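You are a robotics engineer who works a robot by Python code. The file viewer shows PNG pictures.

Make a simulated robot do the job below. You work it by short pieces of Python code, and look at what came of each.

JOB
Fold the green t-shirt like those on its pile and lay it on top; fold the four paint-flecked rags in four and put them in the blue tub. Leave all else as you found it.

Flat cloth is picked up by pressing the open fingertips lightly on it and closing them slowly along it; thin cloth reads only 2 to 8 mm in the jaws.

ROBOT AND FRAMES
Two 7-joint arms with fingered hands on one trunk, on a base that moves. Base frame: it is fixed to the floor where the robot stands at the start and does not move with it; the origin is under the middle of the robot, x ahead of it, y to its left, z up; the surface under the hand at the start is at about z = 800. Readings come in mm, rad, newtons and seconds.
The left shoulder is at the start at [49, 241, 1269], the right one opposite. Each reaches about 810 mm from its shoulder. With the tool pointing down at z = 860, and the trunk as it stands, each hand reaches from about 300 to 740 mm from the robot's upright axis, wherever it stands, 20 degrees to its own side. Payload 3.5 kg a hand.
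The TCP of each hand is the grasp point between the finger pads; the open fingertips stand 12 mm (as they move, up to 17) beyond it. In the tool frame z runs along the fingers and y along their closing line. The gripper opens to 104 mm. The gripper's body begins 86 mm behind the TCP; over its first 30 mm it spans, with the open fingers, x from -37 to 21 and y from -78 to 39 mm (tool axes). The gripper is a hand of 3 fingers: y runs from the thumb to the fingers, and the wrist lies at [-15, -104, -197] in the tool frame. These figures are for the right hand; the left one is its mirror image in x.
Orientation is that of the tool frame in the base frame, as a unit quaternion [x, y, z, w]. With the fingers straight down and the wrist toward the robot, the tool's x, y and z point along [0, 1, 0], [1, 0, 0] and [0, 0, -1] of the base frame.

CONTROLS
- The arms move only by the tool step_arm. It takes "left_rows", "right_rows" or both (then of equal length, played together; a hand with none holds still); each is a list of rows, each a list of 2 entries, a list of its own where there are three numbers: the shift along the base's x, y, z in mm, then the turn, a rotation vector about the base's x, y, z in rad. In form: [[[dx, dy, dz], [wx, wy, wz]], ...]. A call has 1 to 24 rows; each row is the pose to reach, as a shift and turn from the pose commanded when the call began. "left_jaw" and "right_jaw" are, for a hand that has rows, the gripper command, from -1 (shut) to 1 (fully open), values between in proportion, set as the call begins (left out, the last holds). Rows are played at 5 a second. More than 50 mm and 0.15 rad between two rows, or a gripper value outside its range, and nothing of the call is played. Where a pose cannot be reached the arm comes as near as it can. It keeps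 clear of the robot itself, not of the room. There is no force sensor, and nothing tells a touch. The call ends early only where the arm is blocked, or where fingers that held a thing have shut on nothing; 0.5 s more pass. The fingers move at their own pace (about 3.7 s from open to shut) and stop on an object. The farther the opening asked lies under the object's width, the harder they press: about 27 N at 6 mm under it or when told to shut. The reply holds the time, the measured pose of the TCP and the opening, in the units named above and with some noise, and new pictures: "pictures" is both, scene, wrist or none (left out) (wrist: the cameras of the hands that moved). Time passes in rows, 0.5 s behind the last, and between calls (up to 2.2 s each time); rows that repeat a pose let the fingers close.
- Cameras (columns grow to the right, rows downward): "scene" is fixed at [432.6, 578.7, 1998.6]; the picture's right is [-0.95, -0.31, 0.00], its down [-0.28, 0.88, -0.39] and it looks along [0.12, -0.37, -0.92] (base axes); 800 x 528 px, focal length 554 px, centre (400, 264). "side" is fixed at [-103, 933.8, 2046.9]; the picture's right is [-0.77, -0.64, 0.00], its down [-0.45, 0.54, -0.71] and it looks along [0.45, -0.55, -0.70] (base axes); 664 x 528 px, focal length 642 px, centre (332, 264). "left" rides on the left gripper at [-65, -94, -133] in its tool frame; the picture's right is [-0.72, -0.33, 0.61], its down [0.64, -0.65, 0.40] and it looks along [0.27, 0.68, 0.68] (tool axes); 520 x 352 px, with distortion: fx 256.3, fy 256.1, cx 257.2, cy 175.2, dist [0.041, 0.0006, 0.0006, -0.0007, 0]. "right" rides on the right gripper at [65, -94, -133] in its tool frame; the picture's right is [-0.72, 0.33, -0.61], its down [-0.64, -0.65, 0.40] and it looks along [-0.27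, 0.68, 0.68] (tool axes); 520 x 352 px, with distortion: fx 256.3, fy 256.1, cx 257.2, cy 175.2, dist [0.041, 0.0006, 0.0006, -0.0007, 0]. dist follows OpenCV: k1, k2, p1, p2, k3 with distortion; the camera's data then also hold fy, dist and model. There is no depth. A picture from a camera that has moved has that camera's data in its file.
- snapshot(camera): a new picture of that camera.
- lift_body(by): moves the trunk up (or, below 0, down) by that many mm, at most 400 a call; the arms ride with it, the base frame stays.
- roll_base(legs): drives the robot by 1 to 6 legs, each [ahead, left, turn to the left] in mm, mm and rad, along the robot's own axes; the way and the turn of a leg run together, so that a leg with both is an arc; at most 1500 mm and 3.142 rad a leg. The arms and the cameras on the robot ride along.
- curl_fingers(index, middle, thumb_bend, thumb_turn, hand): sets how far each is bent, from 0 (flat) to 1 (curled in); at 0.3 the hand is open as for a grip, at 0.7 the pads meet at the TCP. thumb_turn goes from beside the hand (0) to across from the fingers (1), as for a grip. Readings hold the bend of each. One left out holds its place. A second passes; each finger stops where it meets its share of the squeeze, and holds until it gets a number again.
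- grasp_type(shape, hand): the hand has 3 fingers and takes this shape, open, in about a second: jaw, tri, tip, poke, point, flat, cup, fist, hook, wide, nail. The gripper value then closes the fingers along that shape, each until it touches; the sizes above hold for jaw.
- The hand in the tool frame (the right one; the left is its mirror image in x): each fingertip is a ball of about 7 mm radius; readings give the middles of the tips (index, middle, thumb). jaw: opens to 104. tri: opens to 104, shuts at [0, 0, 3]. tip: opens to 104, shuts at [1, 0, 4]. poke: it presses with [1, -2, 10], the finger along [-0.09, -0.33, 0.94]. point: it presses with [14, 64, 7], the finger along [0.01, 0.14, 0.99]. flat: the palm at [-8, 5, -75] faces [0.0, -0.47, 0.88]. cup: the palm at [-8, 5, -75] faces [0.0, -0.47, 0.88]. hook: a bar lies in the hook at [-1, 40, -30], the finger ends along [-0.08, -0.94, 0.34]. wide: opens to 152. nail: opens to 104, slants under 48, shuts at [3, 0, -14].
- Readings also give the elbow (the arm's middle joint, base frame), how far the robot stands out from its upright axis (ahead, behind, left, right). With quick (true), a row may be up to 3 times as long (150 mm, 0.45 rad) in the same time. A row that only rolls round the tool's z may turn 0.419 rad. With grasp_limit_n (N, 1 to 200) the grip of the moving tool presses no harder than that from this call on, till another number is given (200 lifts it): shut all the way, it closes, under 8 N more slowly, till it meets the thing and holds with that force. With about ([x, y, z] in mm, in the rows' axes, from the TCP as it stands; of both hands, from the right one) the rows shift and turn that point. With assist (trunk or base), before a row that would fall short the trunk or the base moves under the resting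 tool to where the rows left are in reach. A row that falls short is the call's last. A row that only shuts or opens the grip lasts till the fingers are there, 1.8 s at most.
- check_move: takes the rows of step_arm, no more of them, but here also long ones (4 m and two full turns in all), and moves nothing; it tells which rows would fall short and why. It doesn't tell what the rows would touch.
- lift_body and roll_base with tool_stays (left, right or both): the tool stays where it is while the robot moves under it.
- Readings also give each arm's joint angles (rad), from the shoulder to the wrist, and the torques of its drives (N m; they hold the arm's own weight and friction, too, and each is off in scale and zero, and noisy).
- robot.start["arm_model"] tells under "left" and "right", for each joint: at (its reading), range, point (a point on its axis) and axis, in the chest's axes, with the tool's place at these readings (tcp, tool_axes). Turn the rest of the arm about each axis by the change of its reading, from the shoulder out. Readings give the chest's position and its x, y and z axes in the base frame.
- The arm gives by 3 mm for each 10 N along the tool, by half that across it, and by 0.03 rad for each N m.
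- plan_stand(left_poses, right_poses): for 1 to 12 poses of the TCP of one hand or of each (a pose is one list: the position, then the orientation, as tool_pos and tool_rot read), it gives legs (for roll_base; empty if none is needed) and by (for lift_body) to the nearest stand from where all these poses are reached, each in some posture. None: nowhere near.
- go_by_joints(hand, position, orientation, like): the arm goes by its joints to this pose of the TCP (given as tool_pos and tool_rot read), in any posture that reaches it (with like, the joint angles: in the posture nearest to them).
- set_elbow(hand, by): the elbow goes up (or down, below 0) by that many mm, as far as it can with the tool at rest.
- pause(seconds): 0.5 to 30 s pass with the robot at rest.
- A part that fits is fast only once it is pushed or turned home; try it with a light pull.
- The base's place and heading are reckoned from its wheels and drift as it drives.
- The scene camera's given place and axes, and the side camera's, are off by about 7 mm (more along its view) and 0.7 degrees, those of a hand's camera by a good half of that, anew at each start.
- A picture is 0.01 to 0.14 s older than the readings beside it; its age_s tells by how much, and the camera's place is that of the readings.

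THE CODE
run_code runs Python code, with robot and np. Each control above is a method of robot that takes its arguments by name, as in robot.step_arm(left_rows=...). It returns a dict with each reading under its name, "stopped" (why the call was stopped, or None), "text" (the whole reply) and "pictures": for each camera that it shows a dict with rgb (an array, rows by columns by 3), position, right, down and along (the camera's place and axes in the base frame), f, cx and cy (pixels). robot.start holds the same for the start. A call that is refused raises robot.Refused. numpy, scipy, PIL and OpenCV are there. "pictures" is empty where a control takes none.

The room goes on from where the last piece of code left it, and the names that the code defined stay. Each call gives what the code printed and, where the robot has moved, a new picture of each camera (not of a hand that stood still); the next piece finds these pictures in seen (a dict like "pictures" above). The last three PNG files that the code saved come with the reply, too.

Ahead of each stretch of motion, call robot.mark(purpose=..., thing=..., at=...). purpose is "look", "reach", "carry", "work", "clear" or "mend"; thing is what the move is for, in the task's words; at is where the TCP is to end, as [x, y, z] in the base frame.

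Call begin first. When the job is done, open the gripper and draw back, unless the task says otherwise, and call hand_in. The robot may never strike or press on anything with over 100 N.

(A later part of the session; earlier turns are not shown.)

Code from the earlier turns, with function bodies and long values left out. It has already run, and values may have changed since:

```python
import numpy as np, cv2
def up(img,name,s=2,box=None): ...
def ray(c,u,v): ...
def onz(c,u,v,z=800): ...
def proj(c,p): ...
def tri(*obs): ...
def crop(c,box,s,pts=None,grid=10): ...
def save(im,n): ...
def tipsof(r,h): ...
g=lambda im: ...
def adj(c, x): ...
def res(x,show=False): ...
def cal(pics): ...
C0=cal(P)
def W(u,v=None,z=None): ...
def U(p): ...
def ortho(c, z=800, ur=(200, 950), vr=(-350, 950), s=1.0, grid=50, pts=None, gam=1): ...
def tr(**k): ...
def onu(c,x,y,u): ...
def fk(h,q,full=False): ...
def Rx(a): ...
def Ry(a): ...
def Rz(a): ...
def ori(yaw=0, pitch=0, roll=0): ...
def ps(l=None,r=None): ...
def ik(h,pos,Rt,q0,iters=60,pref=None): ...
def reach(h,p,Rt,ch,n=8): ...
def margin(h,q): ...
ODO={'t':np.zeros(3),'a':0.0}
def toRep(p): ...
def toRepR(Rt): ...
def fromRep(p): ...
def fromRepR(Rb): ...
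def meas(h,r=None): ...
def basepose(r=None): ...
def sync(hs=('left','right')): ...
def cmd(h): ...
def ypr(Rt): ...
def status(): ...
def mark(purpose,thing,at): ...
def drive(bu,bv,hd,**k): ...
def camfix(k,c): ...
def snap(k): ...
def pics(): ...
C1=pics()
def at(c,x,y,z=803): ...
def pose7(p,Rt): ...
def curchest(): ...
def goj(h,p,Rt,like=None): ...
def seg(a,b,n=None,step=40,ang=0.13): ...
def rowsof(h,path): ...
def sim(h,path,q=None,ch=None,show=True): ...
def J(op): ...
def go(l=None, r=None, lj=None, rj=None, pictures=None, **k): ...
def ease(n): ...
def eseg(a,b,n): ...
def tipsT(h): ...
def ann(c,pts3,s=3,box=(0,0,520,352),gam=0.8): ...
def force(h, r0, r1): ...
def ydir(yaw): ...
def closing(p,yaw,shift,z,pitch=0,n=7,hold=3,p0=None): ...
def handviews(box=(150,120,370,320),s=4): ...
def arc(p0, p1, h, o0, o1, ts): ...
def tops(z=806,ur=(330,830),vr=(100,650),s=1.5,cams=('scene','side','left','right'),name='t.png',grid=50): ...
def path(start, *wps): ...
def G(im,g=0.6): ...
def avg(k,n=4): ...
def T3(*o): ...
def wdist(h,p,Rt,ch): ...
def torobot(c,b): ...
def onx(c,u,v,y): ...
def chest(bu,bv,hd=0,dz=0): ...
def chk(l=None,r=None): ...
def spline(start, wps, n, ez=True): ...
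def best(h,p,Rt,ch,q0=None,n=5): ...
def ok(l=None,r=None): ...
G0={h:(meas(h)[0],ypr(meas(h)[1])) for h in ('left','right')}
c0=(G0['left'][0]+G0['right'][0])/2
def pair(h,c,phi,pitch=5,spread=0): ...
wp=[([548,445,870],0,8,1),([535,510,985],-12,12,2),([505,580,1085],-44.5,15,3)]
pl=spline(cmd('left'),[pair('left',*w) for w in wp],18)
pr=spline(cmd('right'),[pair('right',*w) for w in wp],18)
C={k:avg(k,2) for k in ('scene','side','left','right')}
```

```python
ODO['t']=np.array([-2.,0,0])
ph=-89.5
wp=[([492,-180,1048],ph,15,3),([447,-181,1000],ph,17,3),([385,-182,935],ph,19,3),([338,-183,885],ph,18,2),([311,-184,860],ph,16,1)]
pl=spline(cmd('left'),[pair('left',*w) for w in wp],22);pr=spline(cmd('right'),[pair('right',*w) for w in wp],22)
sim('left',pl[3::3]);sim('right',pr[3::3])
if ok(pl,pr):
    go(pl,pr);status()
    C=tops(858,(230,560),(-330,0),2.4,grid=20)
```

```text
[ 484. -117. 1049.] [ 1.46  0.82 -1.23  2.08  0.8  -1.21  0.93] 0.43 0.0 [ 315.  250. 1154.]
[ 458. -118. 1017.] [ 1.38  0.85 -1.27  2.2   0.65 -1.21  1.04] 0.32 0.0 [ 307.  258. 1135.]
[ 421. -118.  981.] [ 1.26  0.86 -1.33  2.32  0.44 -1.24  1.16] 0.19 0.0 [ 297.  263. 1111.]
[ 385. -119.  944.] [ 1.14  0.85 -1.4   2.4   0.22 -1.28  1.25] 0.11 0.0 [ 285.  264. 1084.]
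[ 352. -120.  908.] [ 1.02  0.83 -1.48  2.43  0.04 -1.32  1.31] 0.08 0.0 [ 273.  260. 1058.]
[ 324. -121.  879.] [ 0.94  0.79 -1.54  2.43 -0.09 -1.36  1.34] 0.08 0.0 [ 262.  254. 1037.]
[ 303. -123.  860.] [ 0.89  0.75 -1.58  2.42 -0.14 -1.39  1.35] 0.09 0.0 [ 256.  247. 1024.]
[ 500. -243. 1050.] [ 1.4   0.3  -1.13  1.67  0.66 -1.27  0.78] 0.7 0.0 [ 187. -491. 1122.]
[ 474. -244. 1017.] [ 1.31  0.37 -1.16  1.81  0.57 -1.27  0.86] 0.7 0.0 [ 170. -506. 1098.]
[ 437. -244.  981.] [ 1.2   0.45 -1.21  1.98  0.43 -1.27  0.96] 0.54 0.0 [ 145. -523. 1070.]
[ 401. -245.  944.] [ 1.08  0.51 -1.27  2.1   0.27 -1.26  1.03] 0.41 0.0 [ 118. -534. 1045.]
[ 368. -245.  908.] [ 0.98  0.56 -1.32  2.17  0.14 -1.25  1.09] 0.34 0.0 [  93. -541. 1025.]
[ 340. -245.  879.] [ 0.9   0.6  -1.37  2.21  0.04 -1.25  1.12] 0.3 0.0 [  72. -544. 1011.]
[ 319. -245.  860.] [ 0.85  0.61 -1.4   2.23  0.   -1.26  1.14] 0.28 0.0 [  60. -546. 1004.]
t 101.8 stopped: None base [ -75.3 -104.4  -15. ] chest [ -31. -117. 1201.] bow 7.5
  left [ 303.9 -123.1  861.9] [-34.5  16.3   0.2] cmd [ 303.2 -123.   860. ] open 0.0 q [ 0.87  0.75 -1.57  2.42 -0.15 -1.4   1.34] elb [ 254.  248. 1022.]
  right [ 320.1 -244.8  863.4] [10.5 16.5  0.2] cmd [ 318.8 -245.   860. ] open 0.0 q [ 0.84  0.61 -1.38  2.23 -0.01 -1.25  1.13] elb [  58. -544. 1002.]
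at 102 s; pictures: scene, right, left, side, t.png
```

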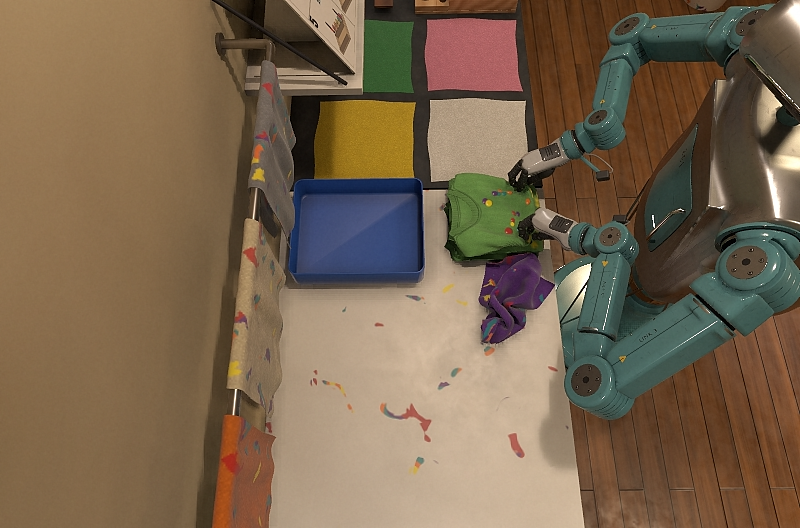

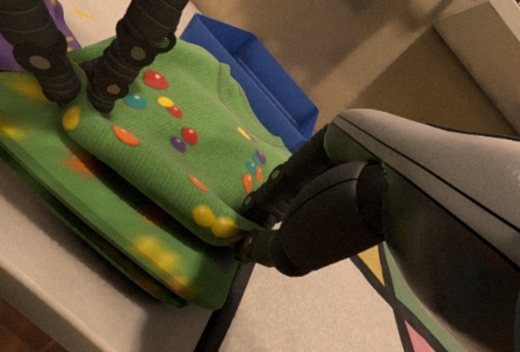

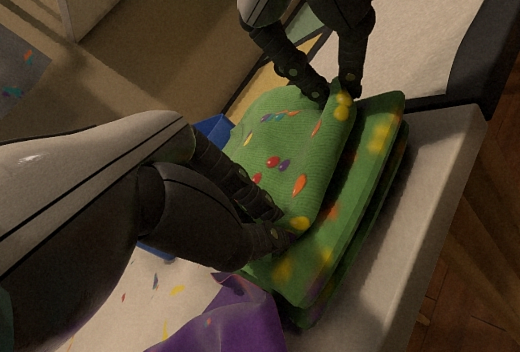

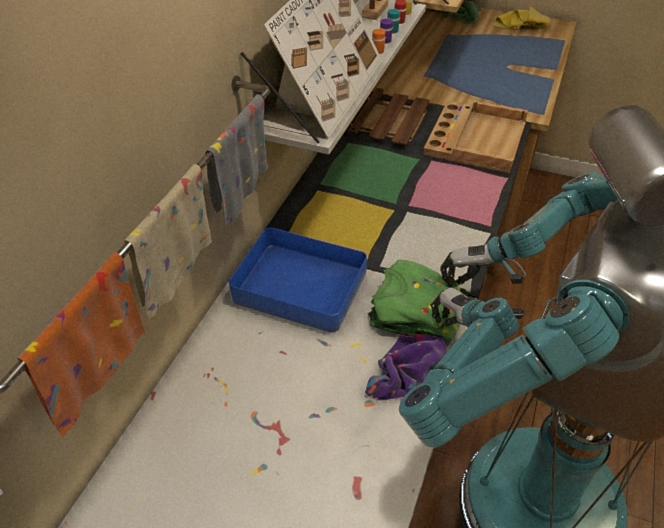

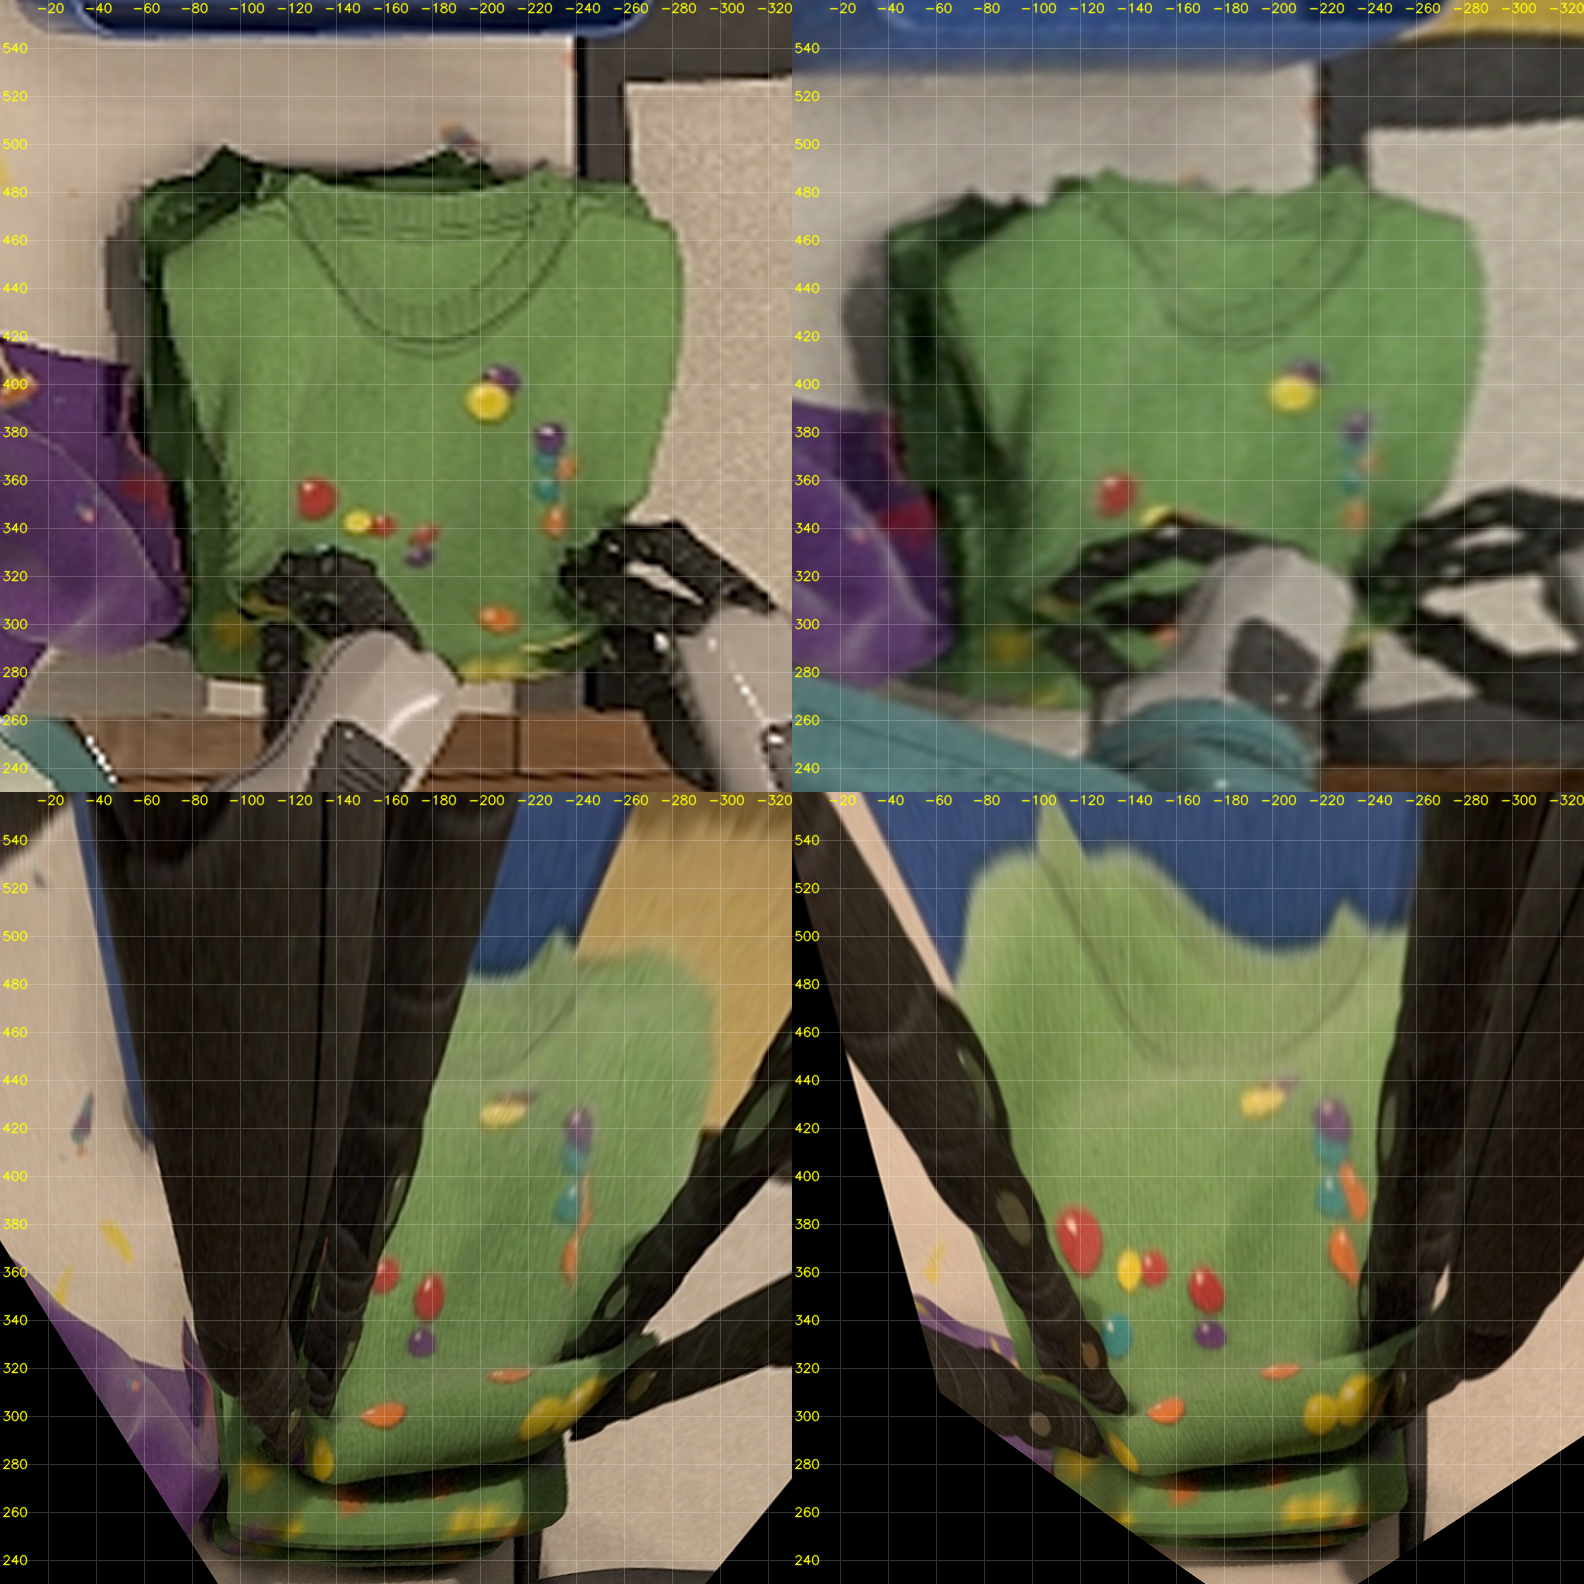

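```python
def rel(h,shift,up,end,n=5,pitch=None):
    p,Rt=cmd(h);o=ypr(Rt);q=p+ydir(o[0])*shift+[0,0,up]
    R1=ori(o[0],o[1] if pitch is None else pitch)
    return path((p,Rt),(q,R1,n))+eseg((q,R1),end,6)
pl=rel('left',-17,6,([315,-70,945],ori(-40,0)),pitch=10);pr=rel('right',-17,8,([325,-285,945],ori(15,5)),pitch=10)
mark('clear','green t-shirt',pr[-1][0])
if ok(pl,pr):
    go(pl,pr,34,34);status()
    C=tops(860,(230,560),(-330,0),2.4,grid=20)
```

```text
left hand would fall short: row 8, 9, 10, 11 (row 8: joint 4 at its end (1 is at the shoulder); short by 24.0 mm and 0.052 rad; the last pose is in reach with the trunk moved by 50.0 mm; with assist the robot looks for a place from which the rows are in reach)
left fingertips at the last pose, as now bent (base frame): [[321.0, 22.0, 940.0], [328.0, 41.0, 941.0], [310.0, 32.0, 942.0]]
right fingertips at the last pose, as now bent (base frame): [[391.0, -166.0, 942.0], [405.0, -176.0, 940.0], [386.0, -184.0, 941.0]]
at 102 s; pictures: scene, side
```

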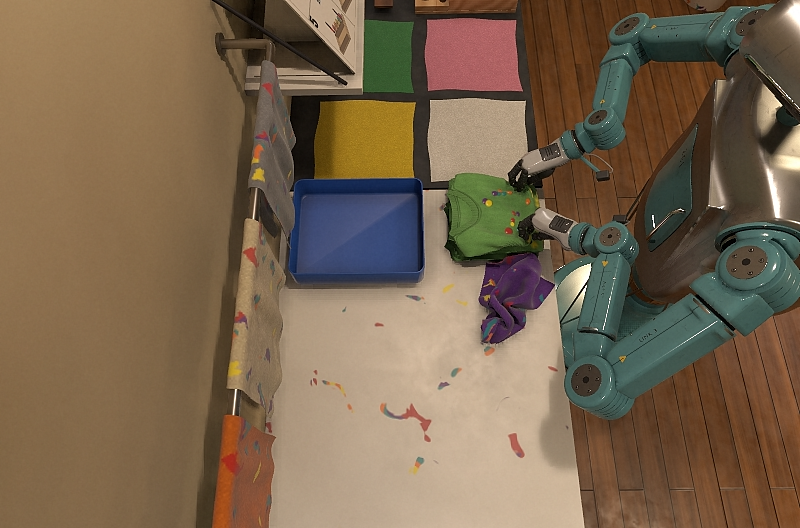

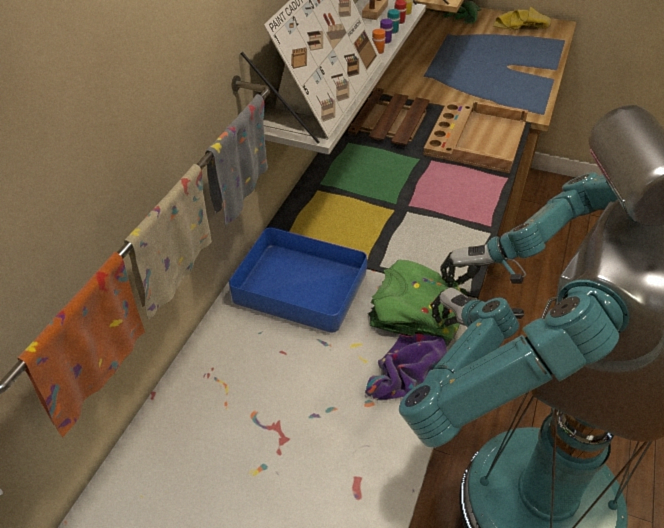

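```python
def rel(h,shift,up,wps,n=5,pitch=None,m=8):
    p,Rt=cmd(h);o=ypr(Rt);q=p+ydir(o[0])*shift+[0,0,up]
    R1=ori(o[0],o[1] if pitch is None else pitch)
    return path((p,Rt),(q,R1,n))+spline((q,R1),wps,m)
pl=rel('left',-17,6,[([325,-100,915],(-38,0)),([420,-20,935],(-55,0))],pitch=8);pr=rel('right',-17,8,[([310,-255,915],(15,5)),([385,-330,935],(45,5))],pitch=10)
if ok(pl,pr):
    go(pl,pr,34,34);status()
    C=tops(860,(230,560),(-330,0),2.4,grid=20)
```

```text
t 105.3 stopped: None base [ -75.3 -104.4  -15. ] chest [ -31. -117. 1200.] bow 7.6
  left [420.1 -20.1 935.6] [-54.9   0.1   0.1] cmd [420. -20. 935.] open 35.1 q [ 1.24  1.13 -1.26  2.14  1.15 -0.96  0.34] elb [ 252.  327. 1137.]
  right [ 384.8 -330.2  935.8] [45.   5.1  0. ] cmd [ 385. -330.  935.] open 36.5 q [ 1.23  0.77 -1.2   1.85  1.29 -0.95 -0.06] elb [  86. -593. 1100.]
at 105 s; pictures: scene, right, left, side, t.png
```

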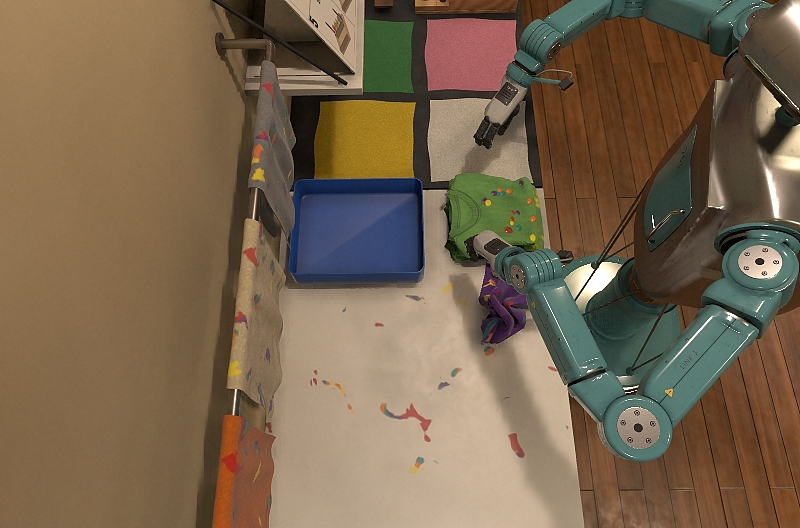

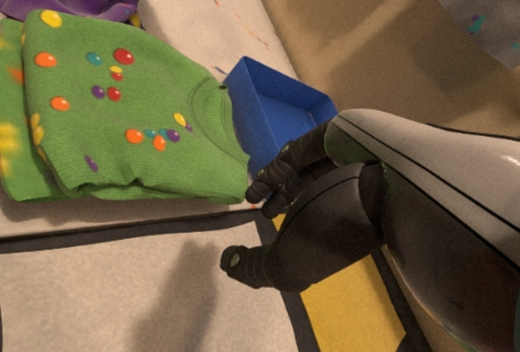

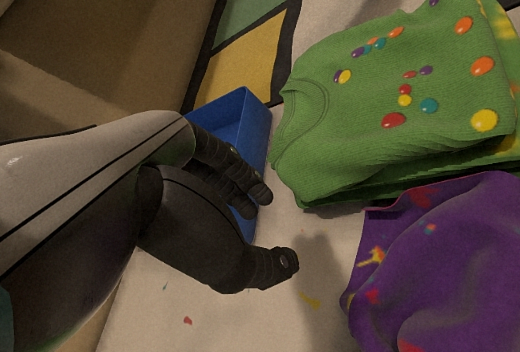

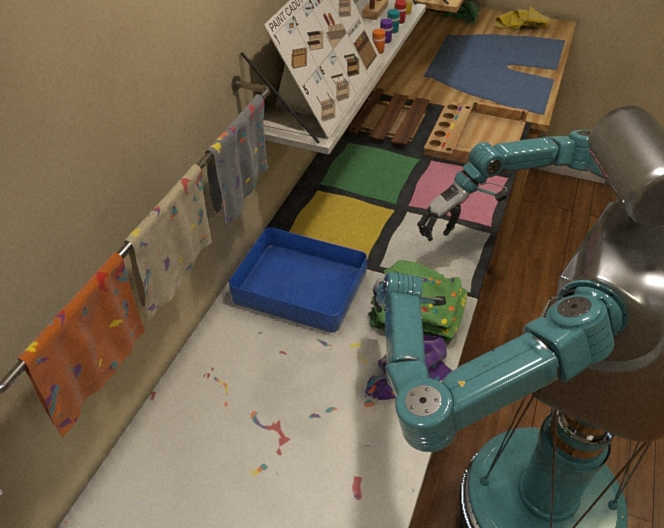

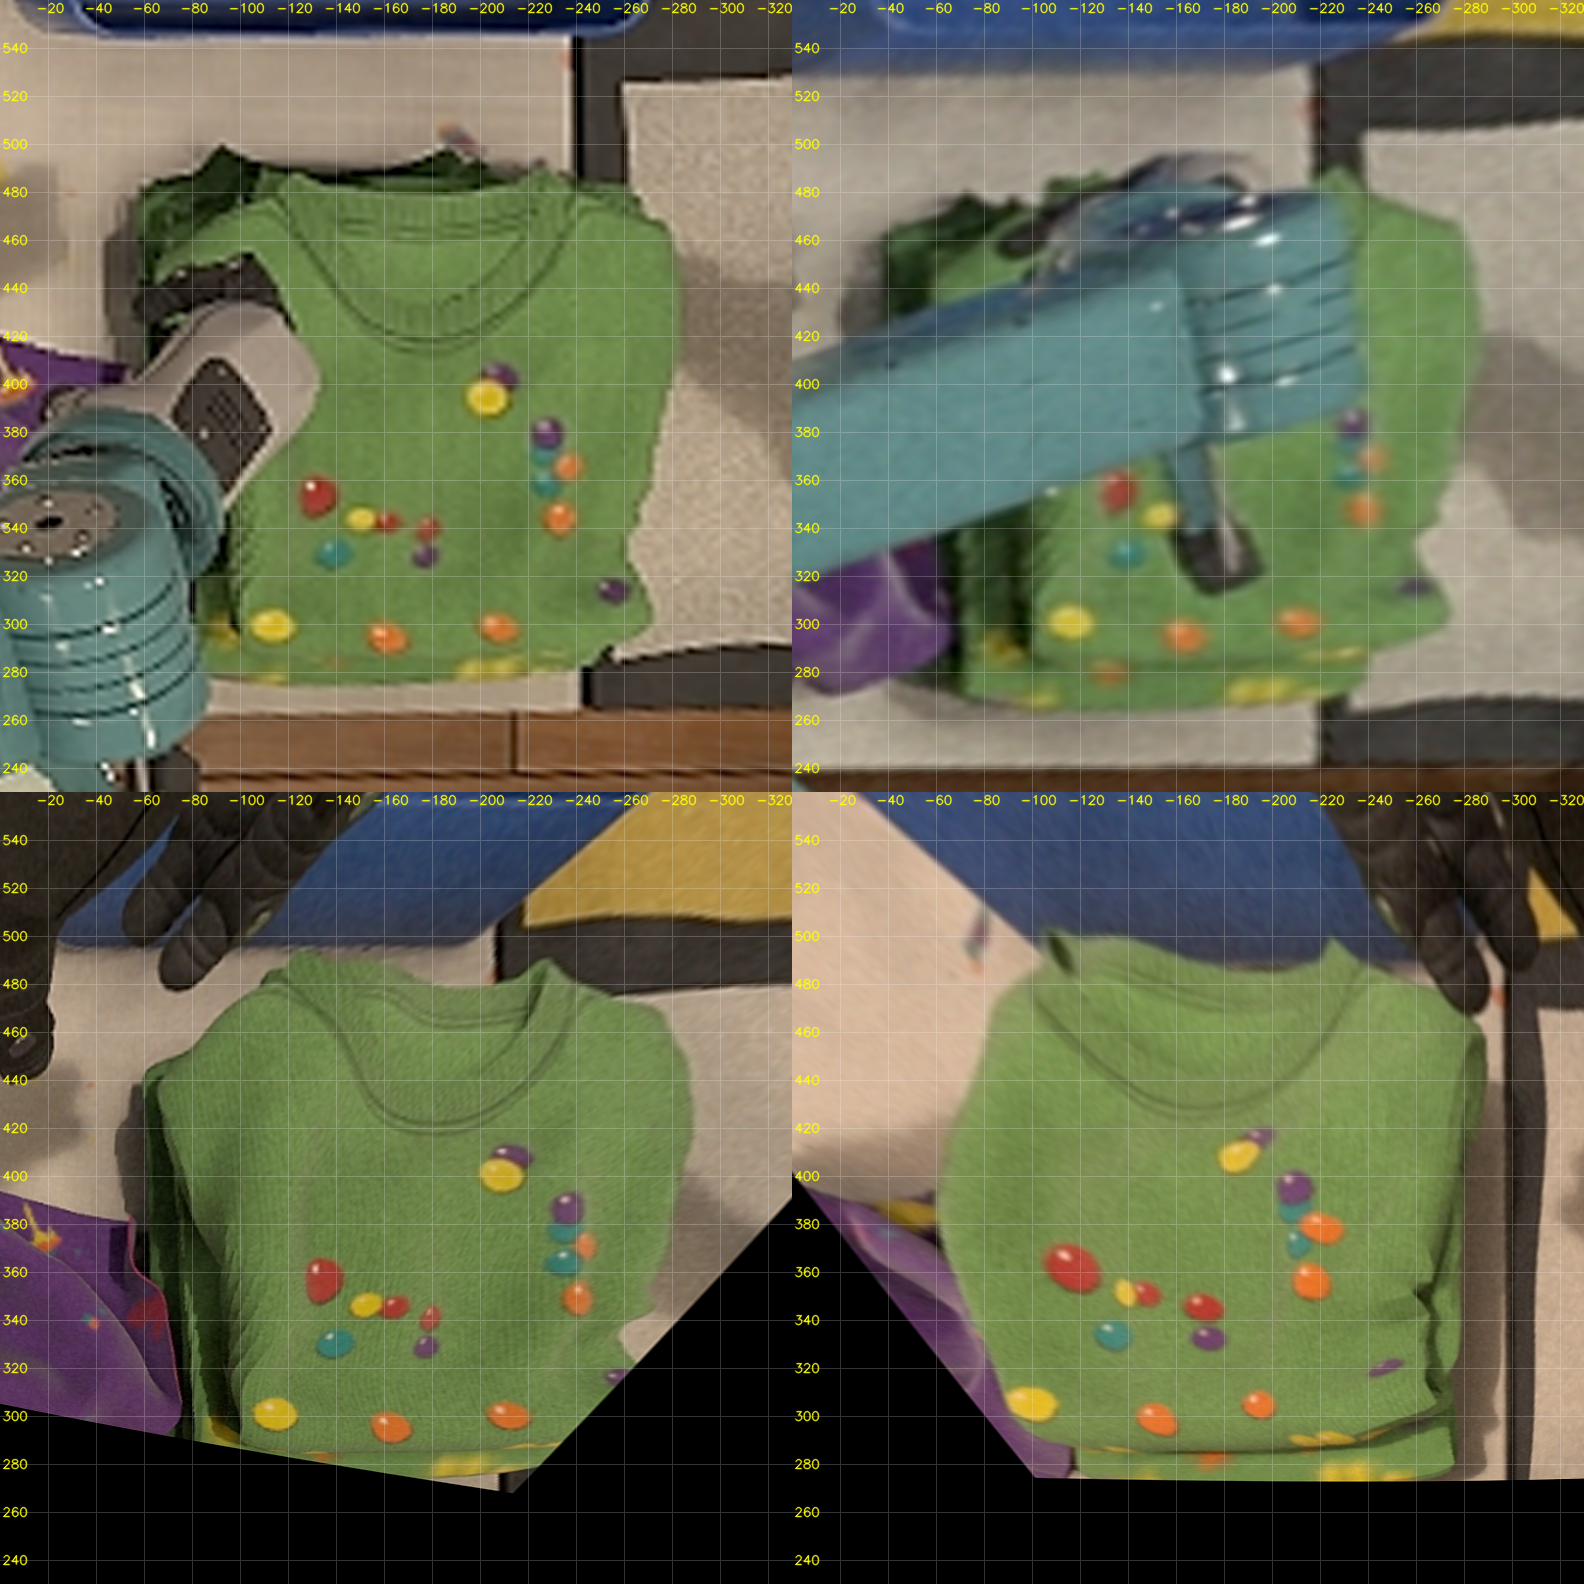

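```python
C={k:avg(k,3) for k in ('scene','side','left','right')}
save(G(crop(C['left'],(250,0,520,240),6),0.55),'a.png')
save(G(crop(C['right'],(0,0,280,230),6),0.6),'b.png')
print('red',T3((C['left'],392.5,120),(C['right'],124,56.5)))
print('yellow',T3((C['left'],345,77),(C['right'],180,119)))
print('yellow2',T3((C['left'],484,120),(C['right'],52,18)))
print('orange',T3((C['left'],396,32),(C['right'],135,136)))
print('collartipR',T3((C['left'],280,91),(C['right'],251,157)))
```

```text
red (array([ 355.7, -128.6,  869.4]), [1.1, 1.1])
yellow (array([ 397.2, -196.7,  871.8]), [2.1, 2.1])
yellow2 (array([ 302.5, -109.9,  868.2]), [1.3, 1.3])
orange (array([ 348.4, -225.9,  873. ]), [1.9, 1.9])
collartipR (array([ 491. , -229.5,  863.1]), [3.5, 3.5])
at 105 s; pictures: a.png, b.png
```

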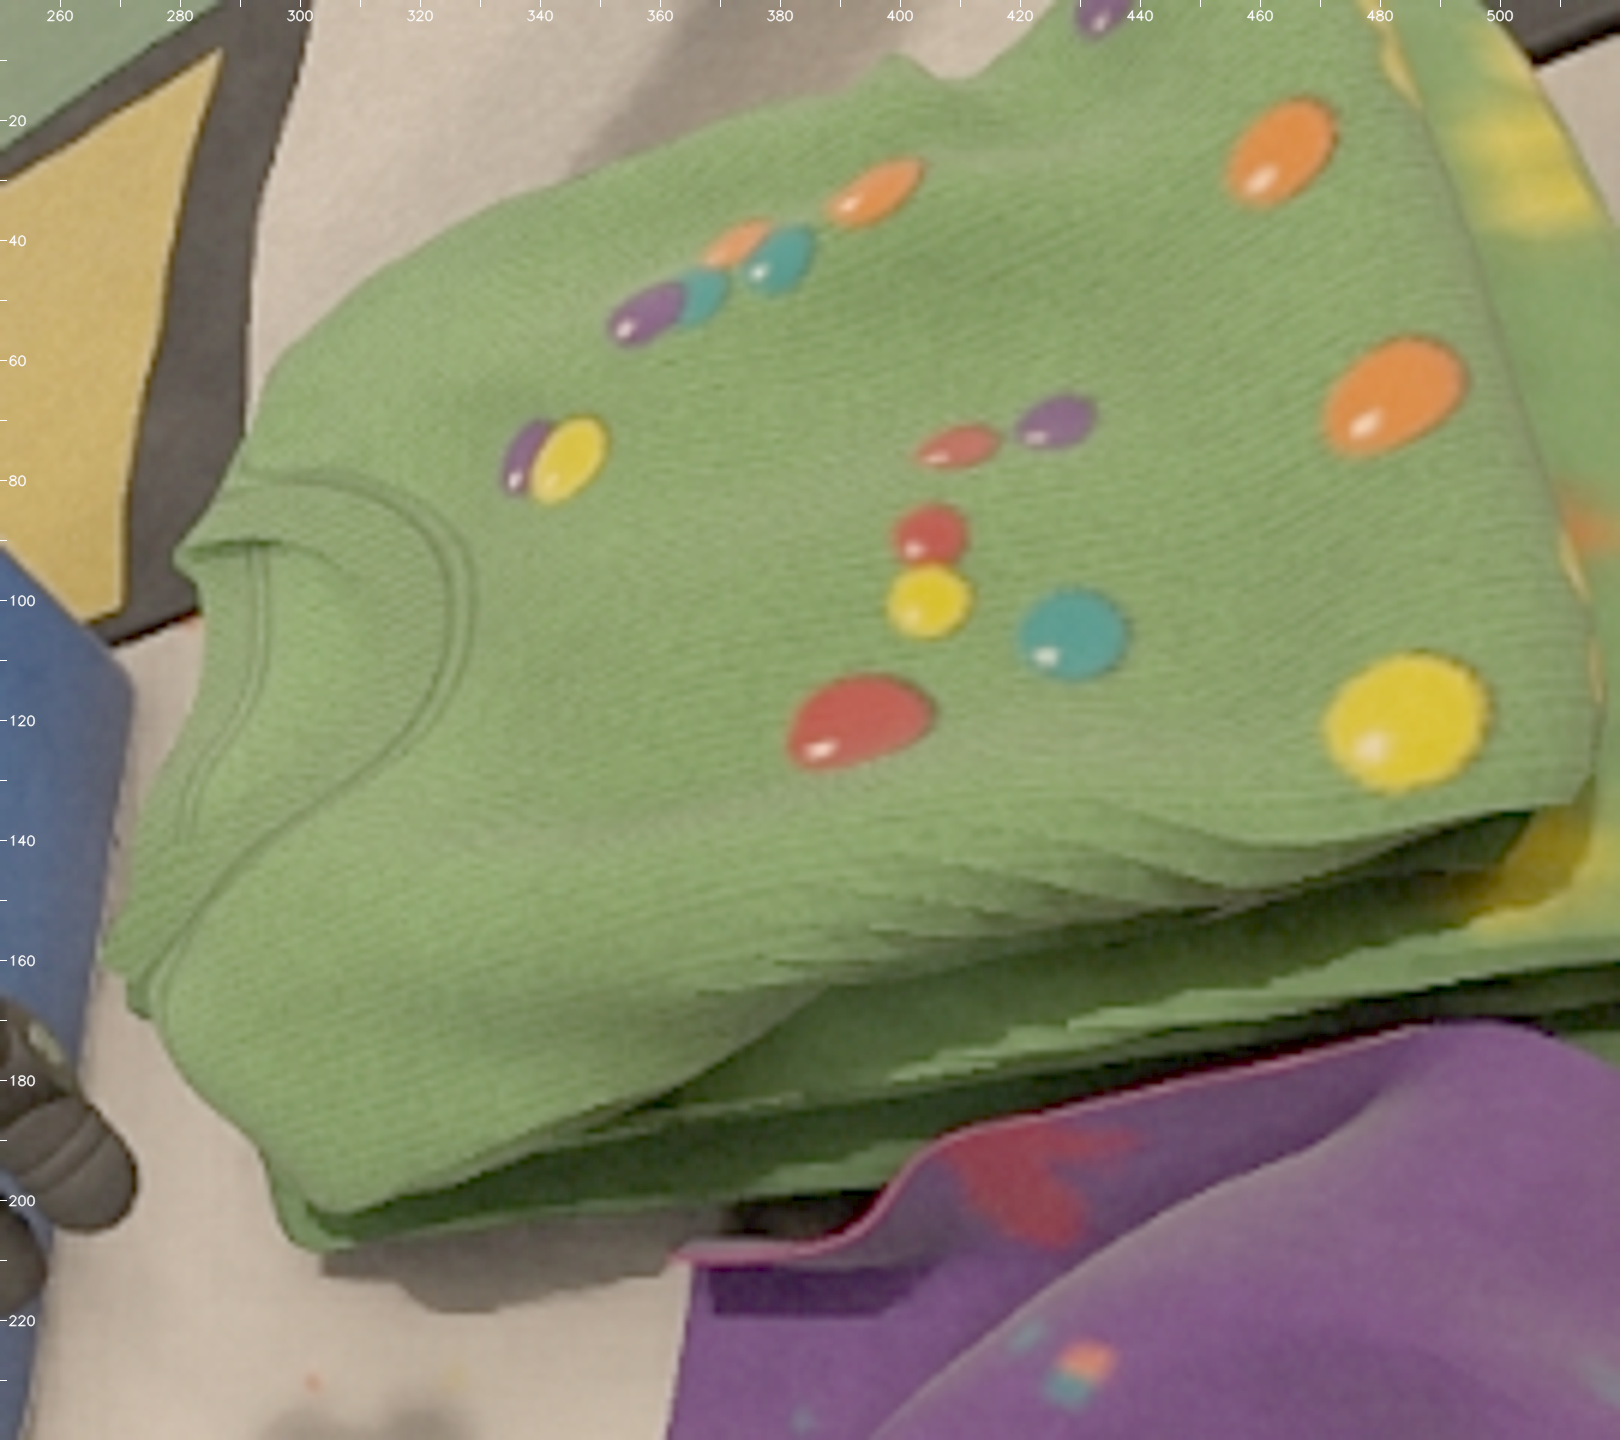

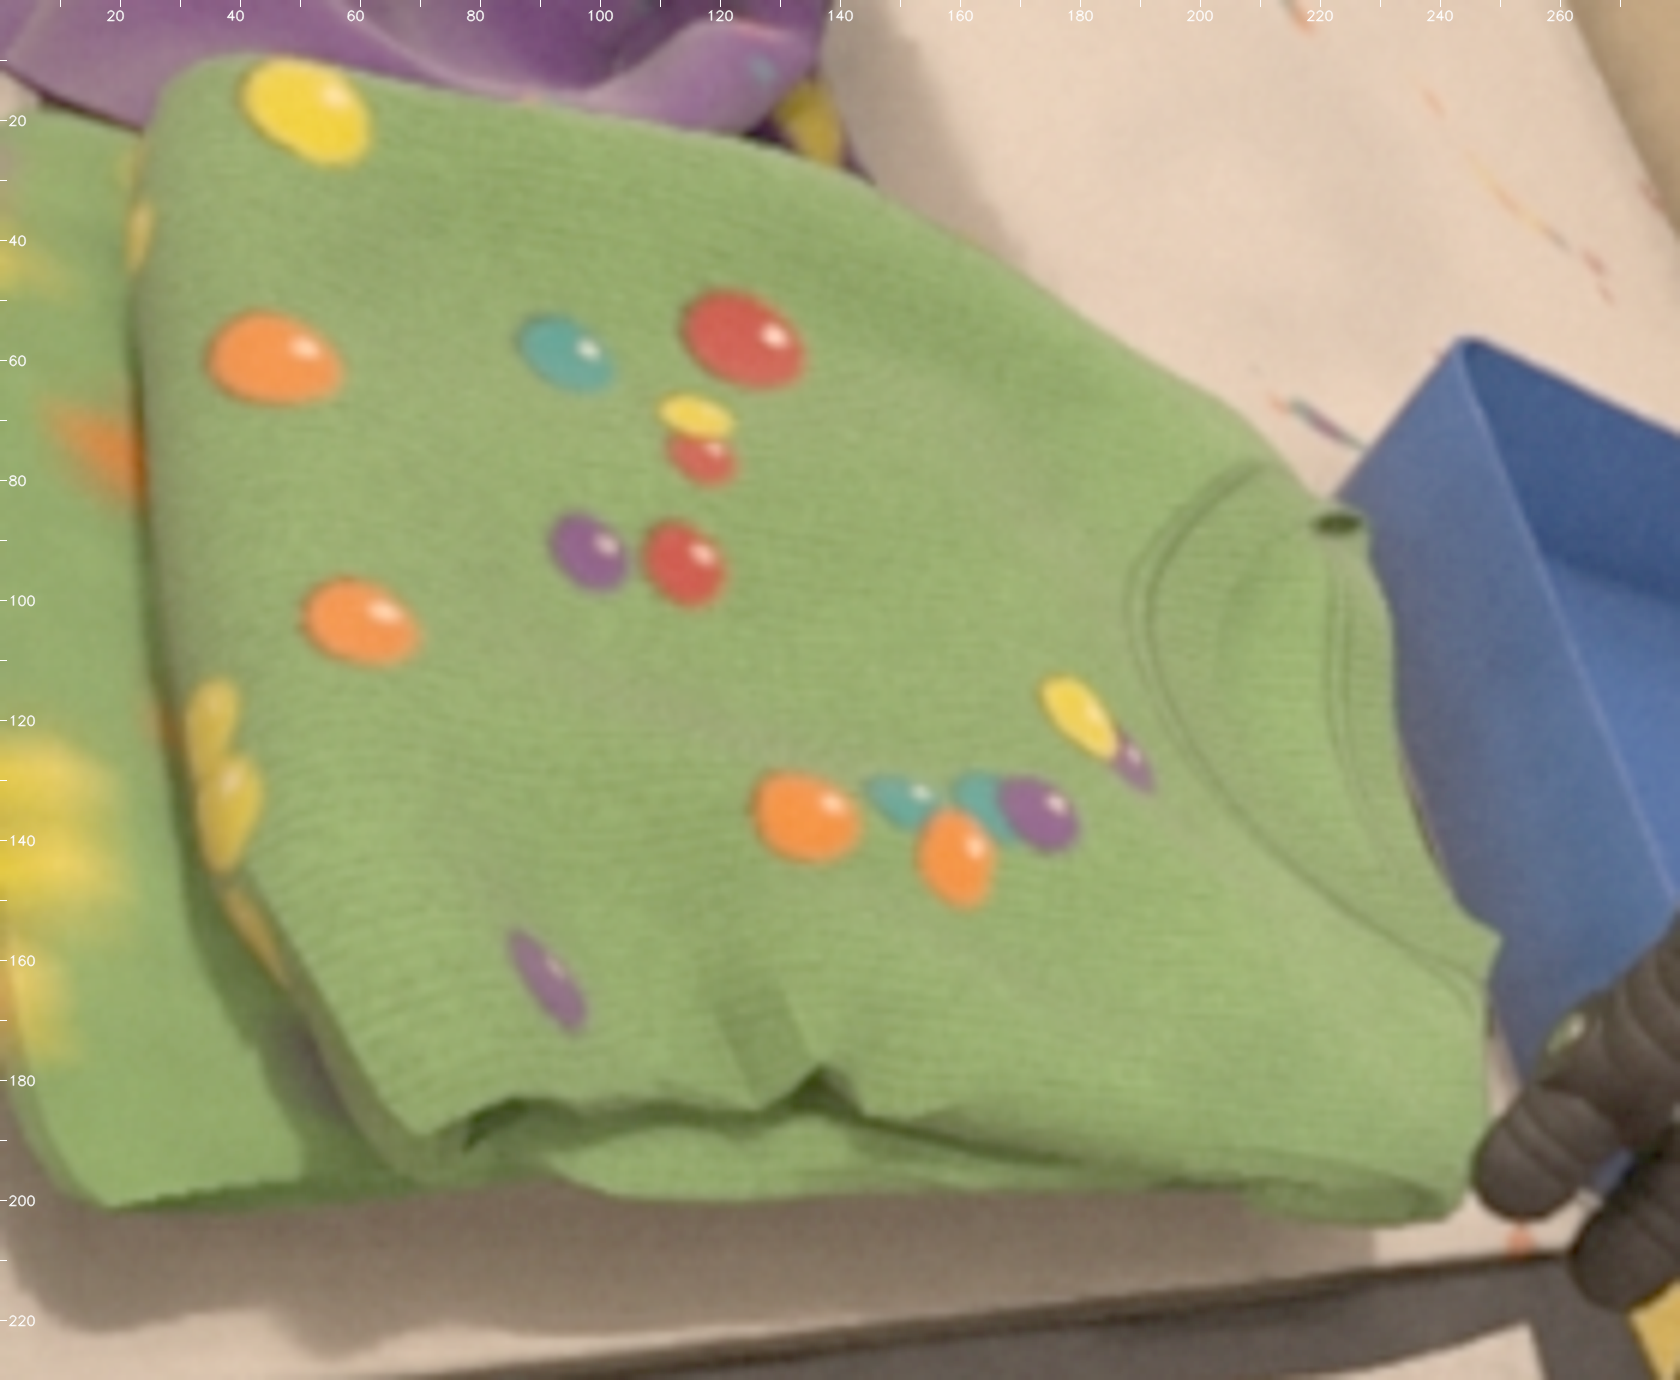

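```python
pl=spline(cmd('left'),[([425,-35,895],(-15,0)),([425,-42,855],(-8,0))],8)
pr=spline(cmd('right'),[([420,-325,895],(15,0)),([425,-318,854],(8,0))],8)
pl2=seg(pl[-1],([425,-80,855],ori(-8)),7);pr2=seg(pr[-1],([425,-259,855],ori(8)),7)
pl3=spline(pl2[-1],[([425,-55,862],(-10,0)),([430,-5,930],(-45,0))],7);pr3=spline(pr2[-1],[([425,-295,862],(10,0)),([400,-335,930],(40,3))],7)
mark('mend','green t-shirt',[425,-259,855])
if ok(pl+pl2+pl3,pr+pr2+pr3):
    go(pl+pl2,pr+pr2,44,44);status()
    C={k:snap(k) for k in ('left','right')}
    save(np.hstack([G(crop(C['left'],(200,30,520,352),2.6),0.7),G(crop(C['right'],(0,30,320,352),2.6),0.7)]),'b.png')
```

```text
t 108.9 stopped: None base [ -75.3 -104.4  -15. ] chest [ -31. -118. 1200.] bow 7.6
  left [424.8 -80.4 854.9] [-8.2  0.   0.3] cmd [425. -80. 855.] open 42.6 q [ 1.07  0.7  -1.35  2.06  0.42 -1.5   1.41] elb [ 291.  226. 1057.]
  right [ 425.6 -259.   855.7] [8.  0.1 0.2] cmd [ 425. -259.  855.] open 44.1 q [ 1.13  0.39 -1.32  1.69  0.56 -1.21  0.9 ] elb [ 144. -504. 1047.]
at 109 s; pictures: scene, right, left, side, b.png
```

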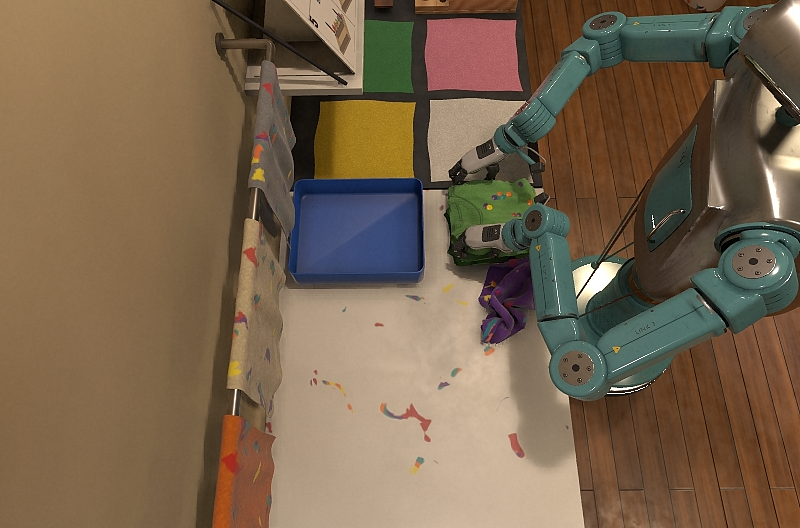

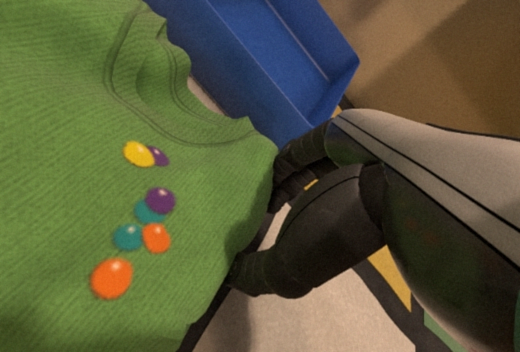

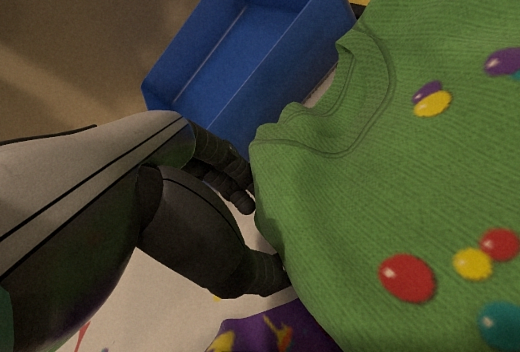

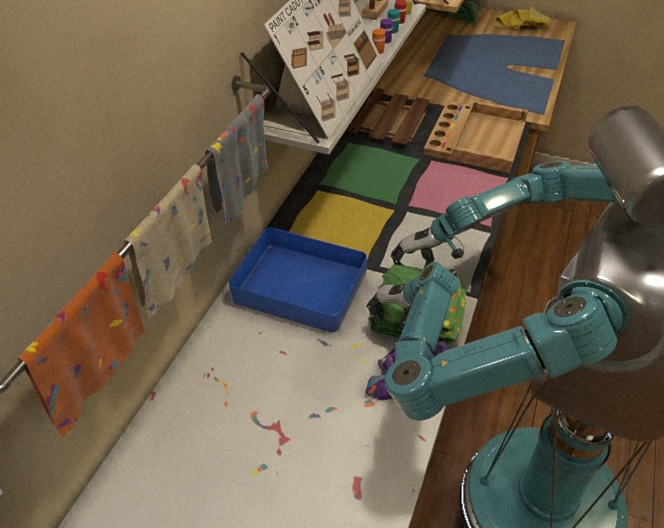

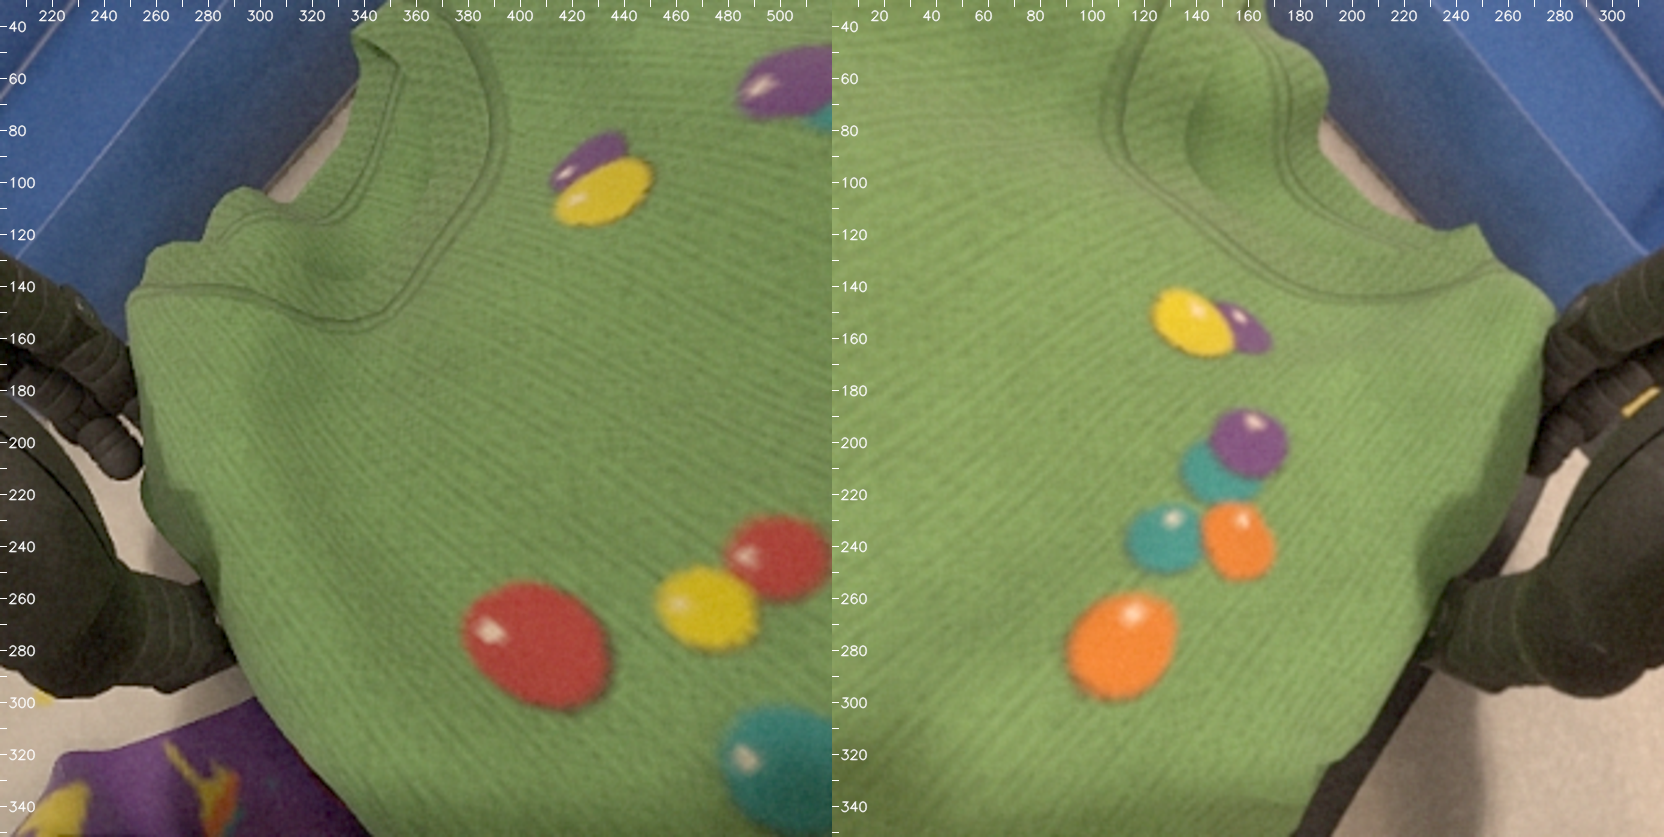

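```python
mark('clear','green t-shirt',pr3[-1][0])
pl3=spline(pl2[-1],[([425,-55,862],(-10,0)),([440,45,930],(-45,0))],8)
go(pl3,pr3);status()
C=tops(860,(230,560),(-330,0),2.4,grid=20)
save(np.hstack([G(crop(C1['scene'],(430,160,570,350),6),0.7),G(crop(C['scene'],(430,160,570,350),6),0.7)]),'a.png')
save(np.hstack([G(crop(C['left'],(200,0,520,300),2.8),0.6),G(crop(C['right'],(0,0,320,300),2.8),0.7)]),'b.png')
```

```text
t 111.6 stopped: None base [ -75.3 -104.4  -15. ] chest [ -31. -117. 1201.] bow 7.5
  left [440.2  45.2 929.8] [-44.8   0.3  -0. ] cmd [440.  45. 930.] open 42.6 q [ 1.22  1.3  -1.28  2.12  1.15 -0.87  0.38] elb [ 217.  359. 1156.]
  right [ 399.9 -334.3  930.2] [40.1  3.   0.3] cmd [ 400. -335.  930.] open 44.0 q [ 1.28  0.73 -1.26  1.79  1.25 -0.95  0.05] elb [  98. -588. 1107.]
at 112 s; pictures: scene, right, left, side, t.png, a.png, b.png
```

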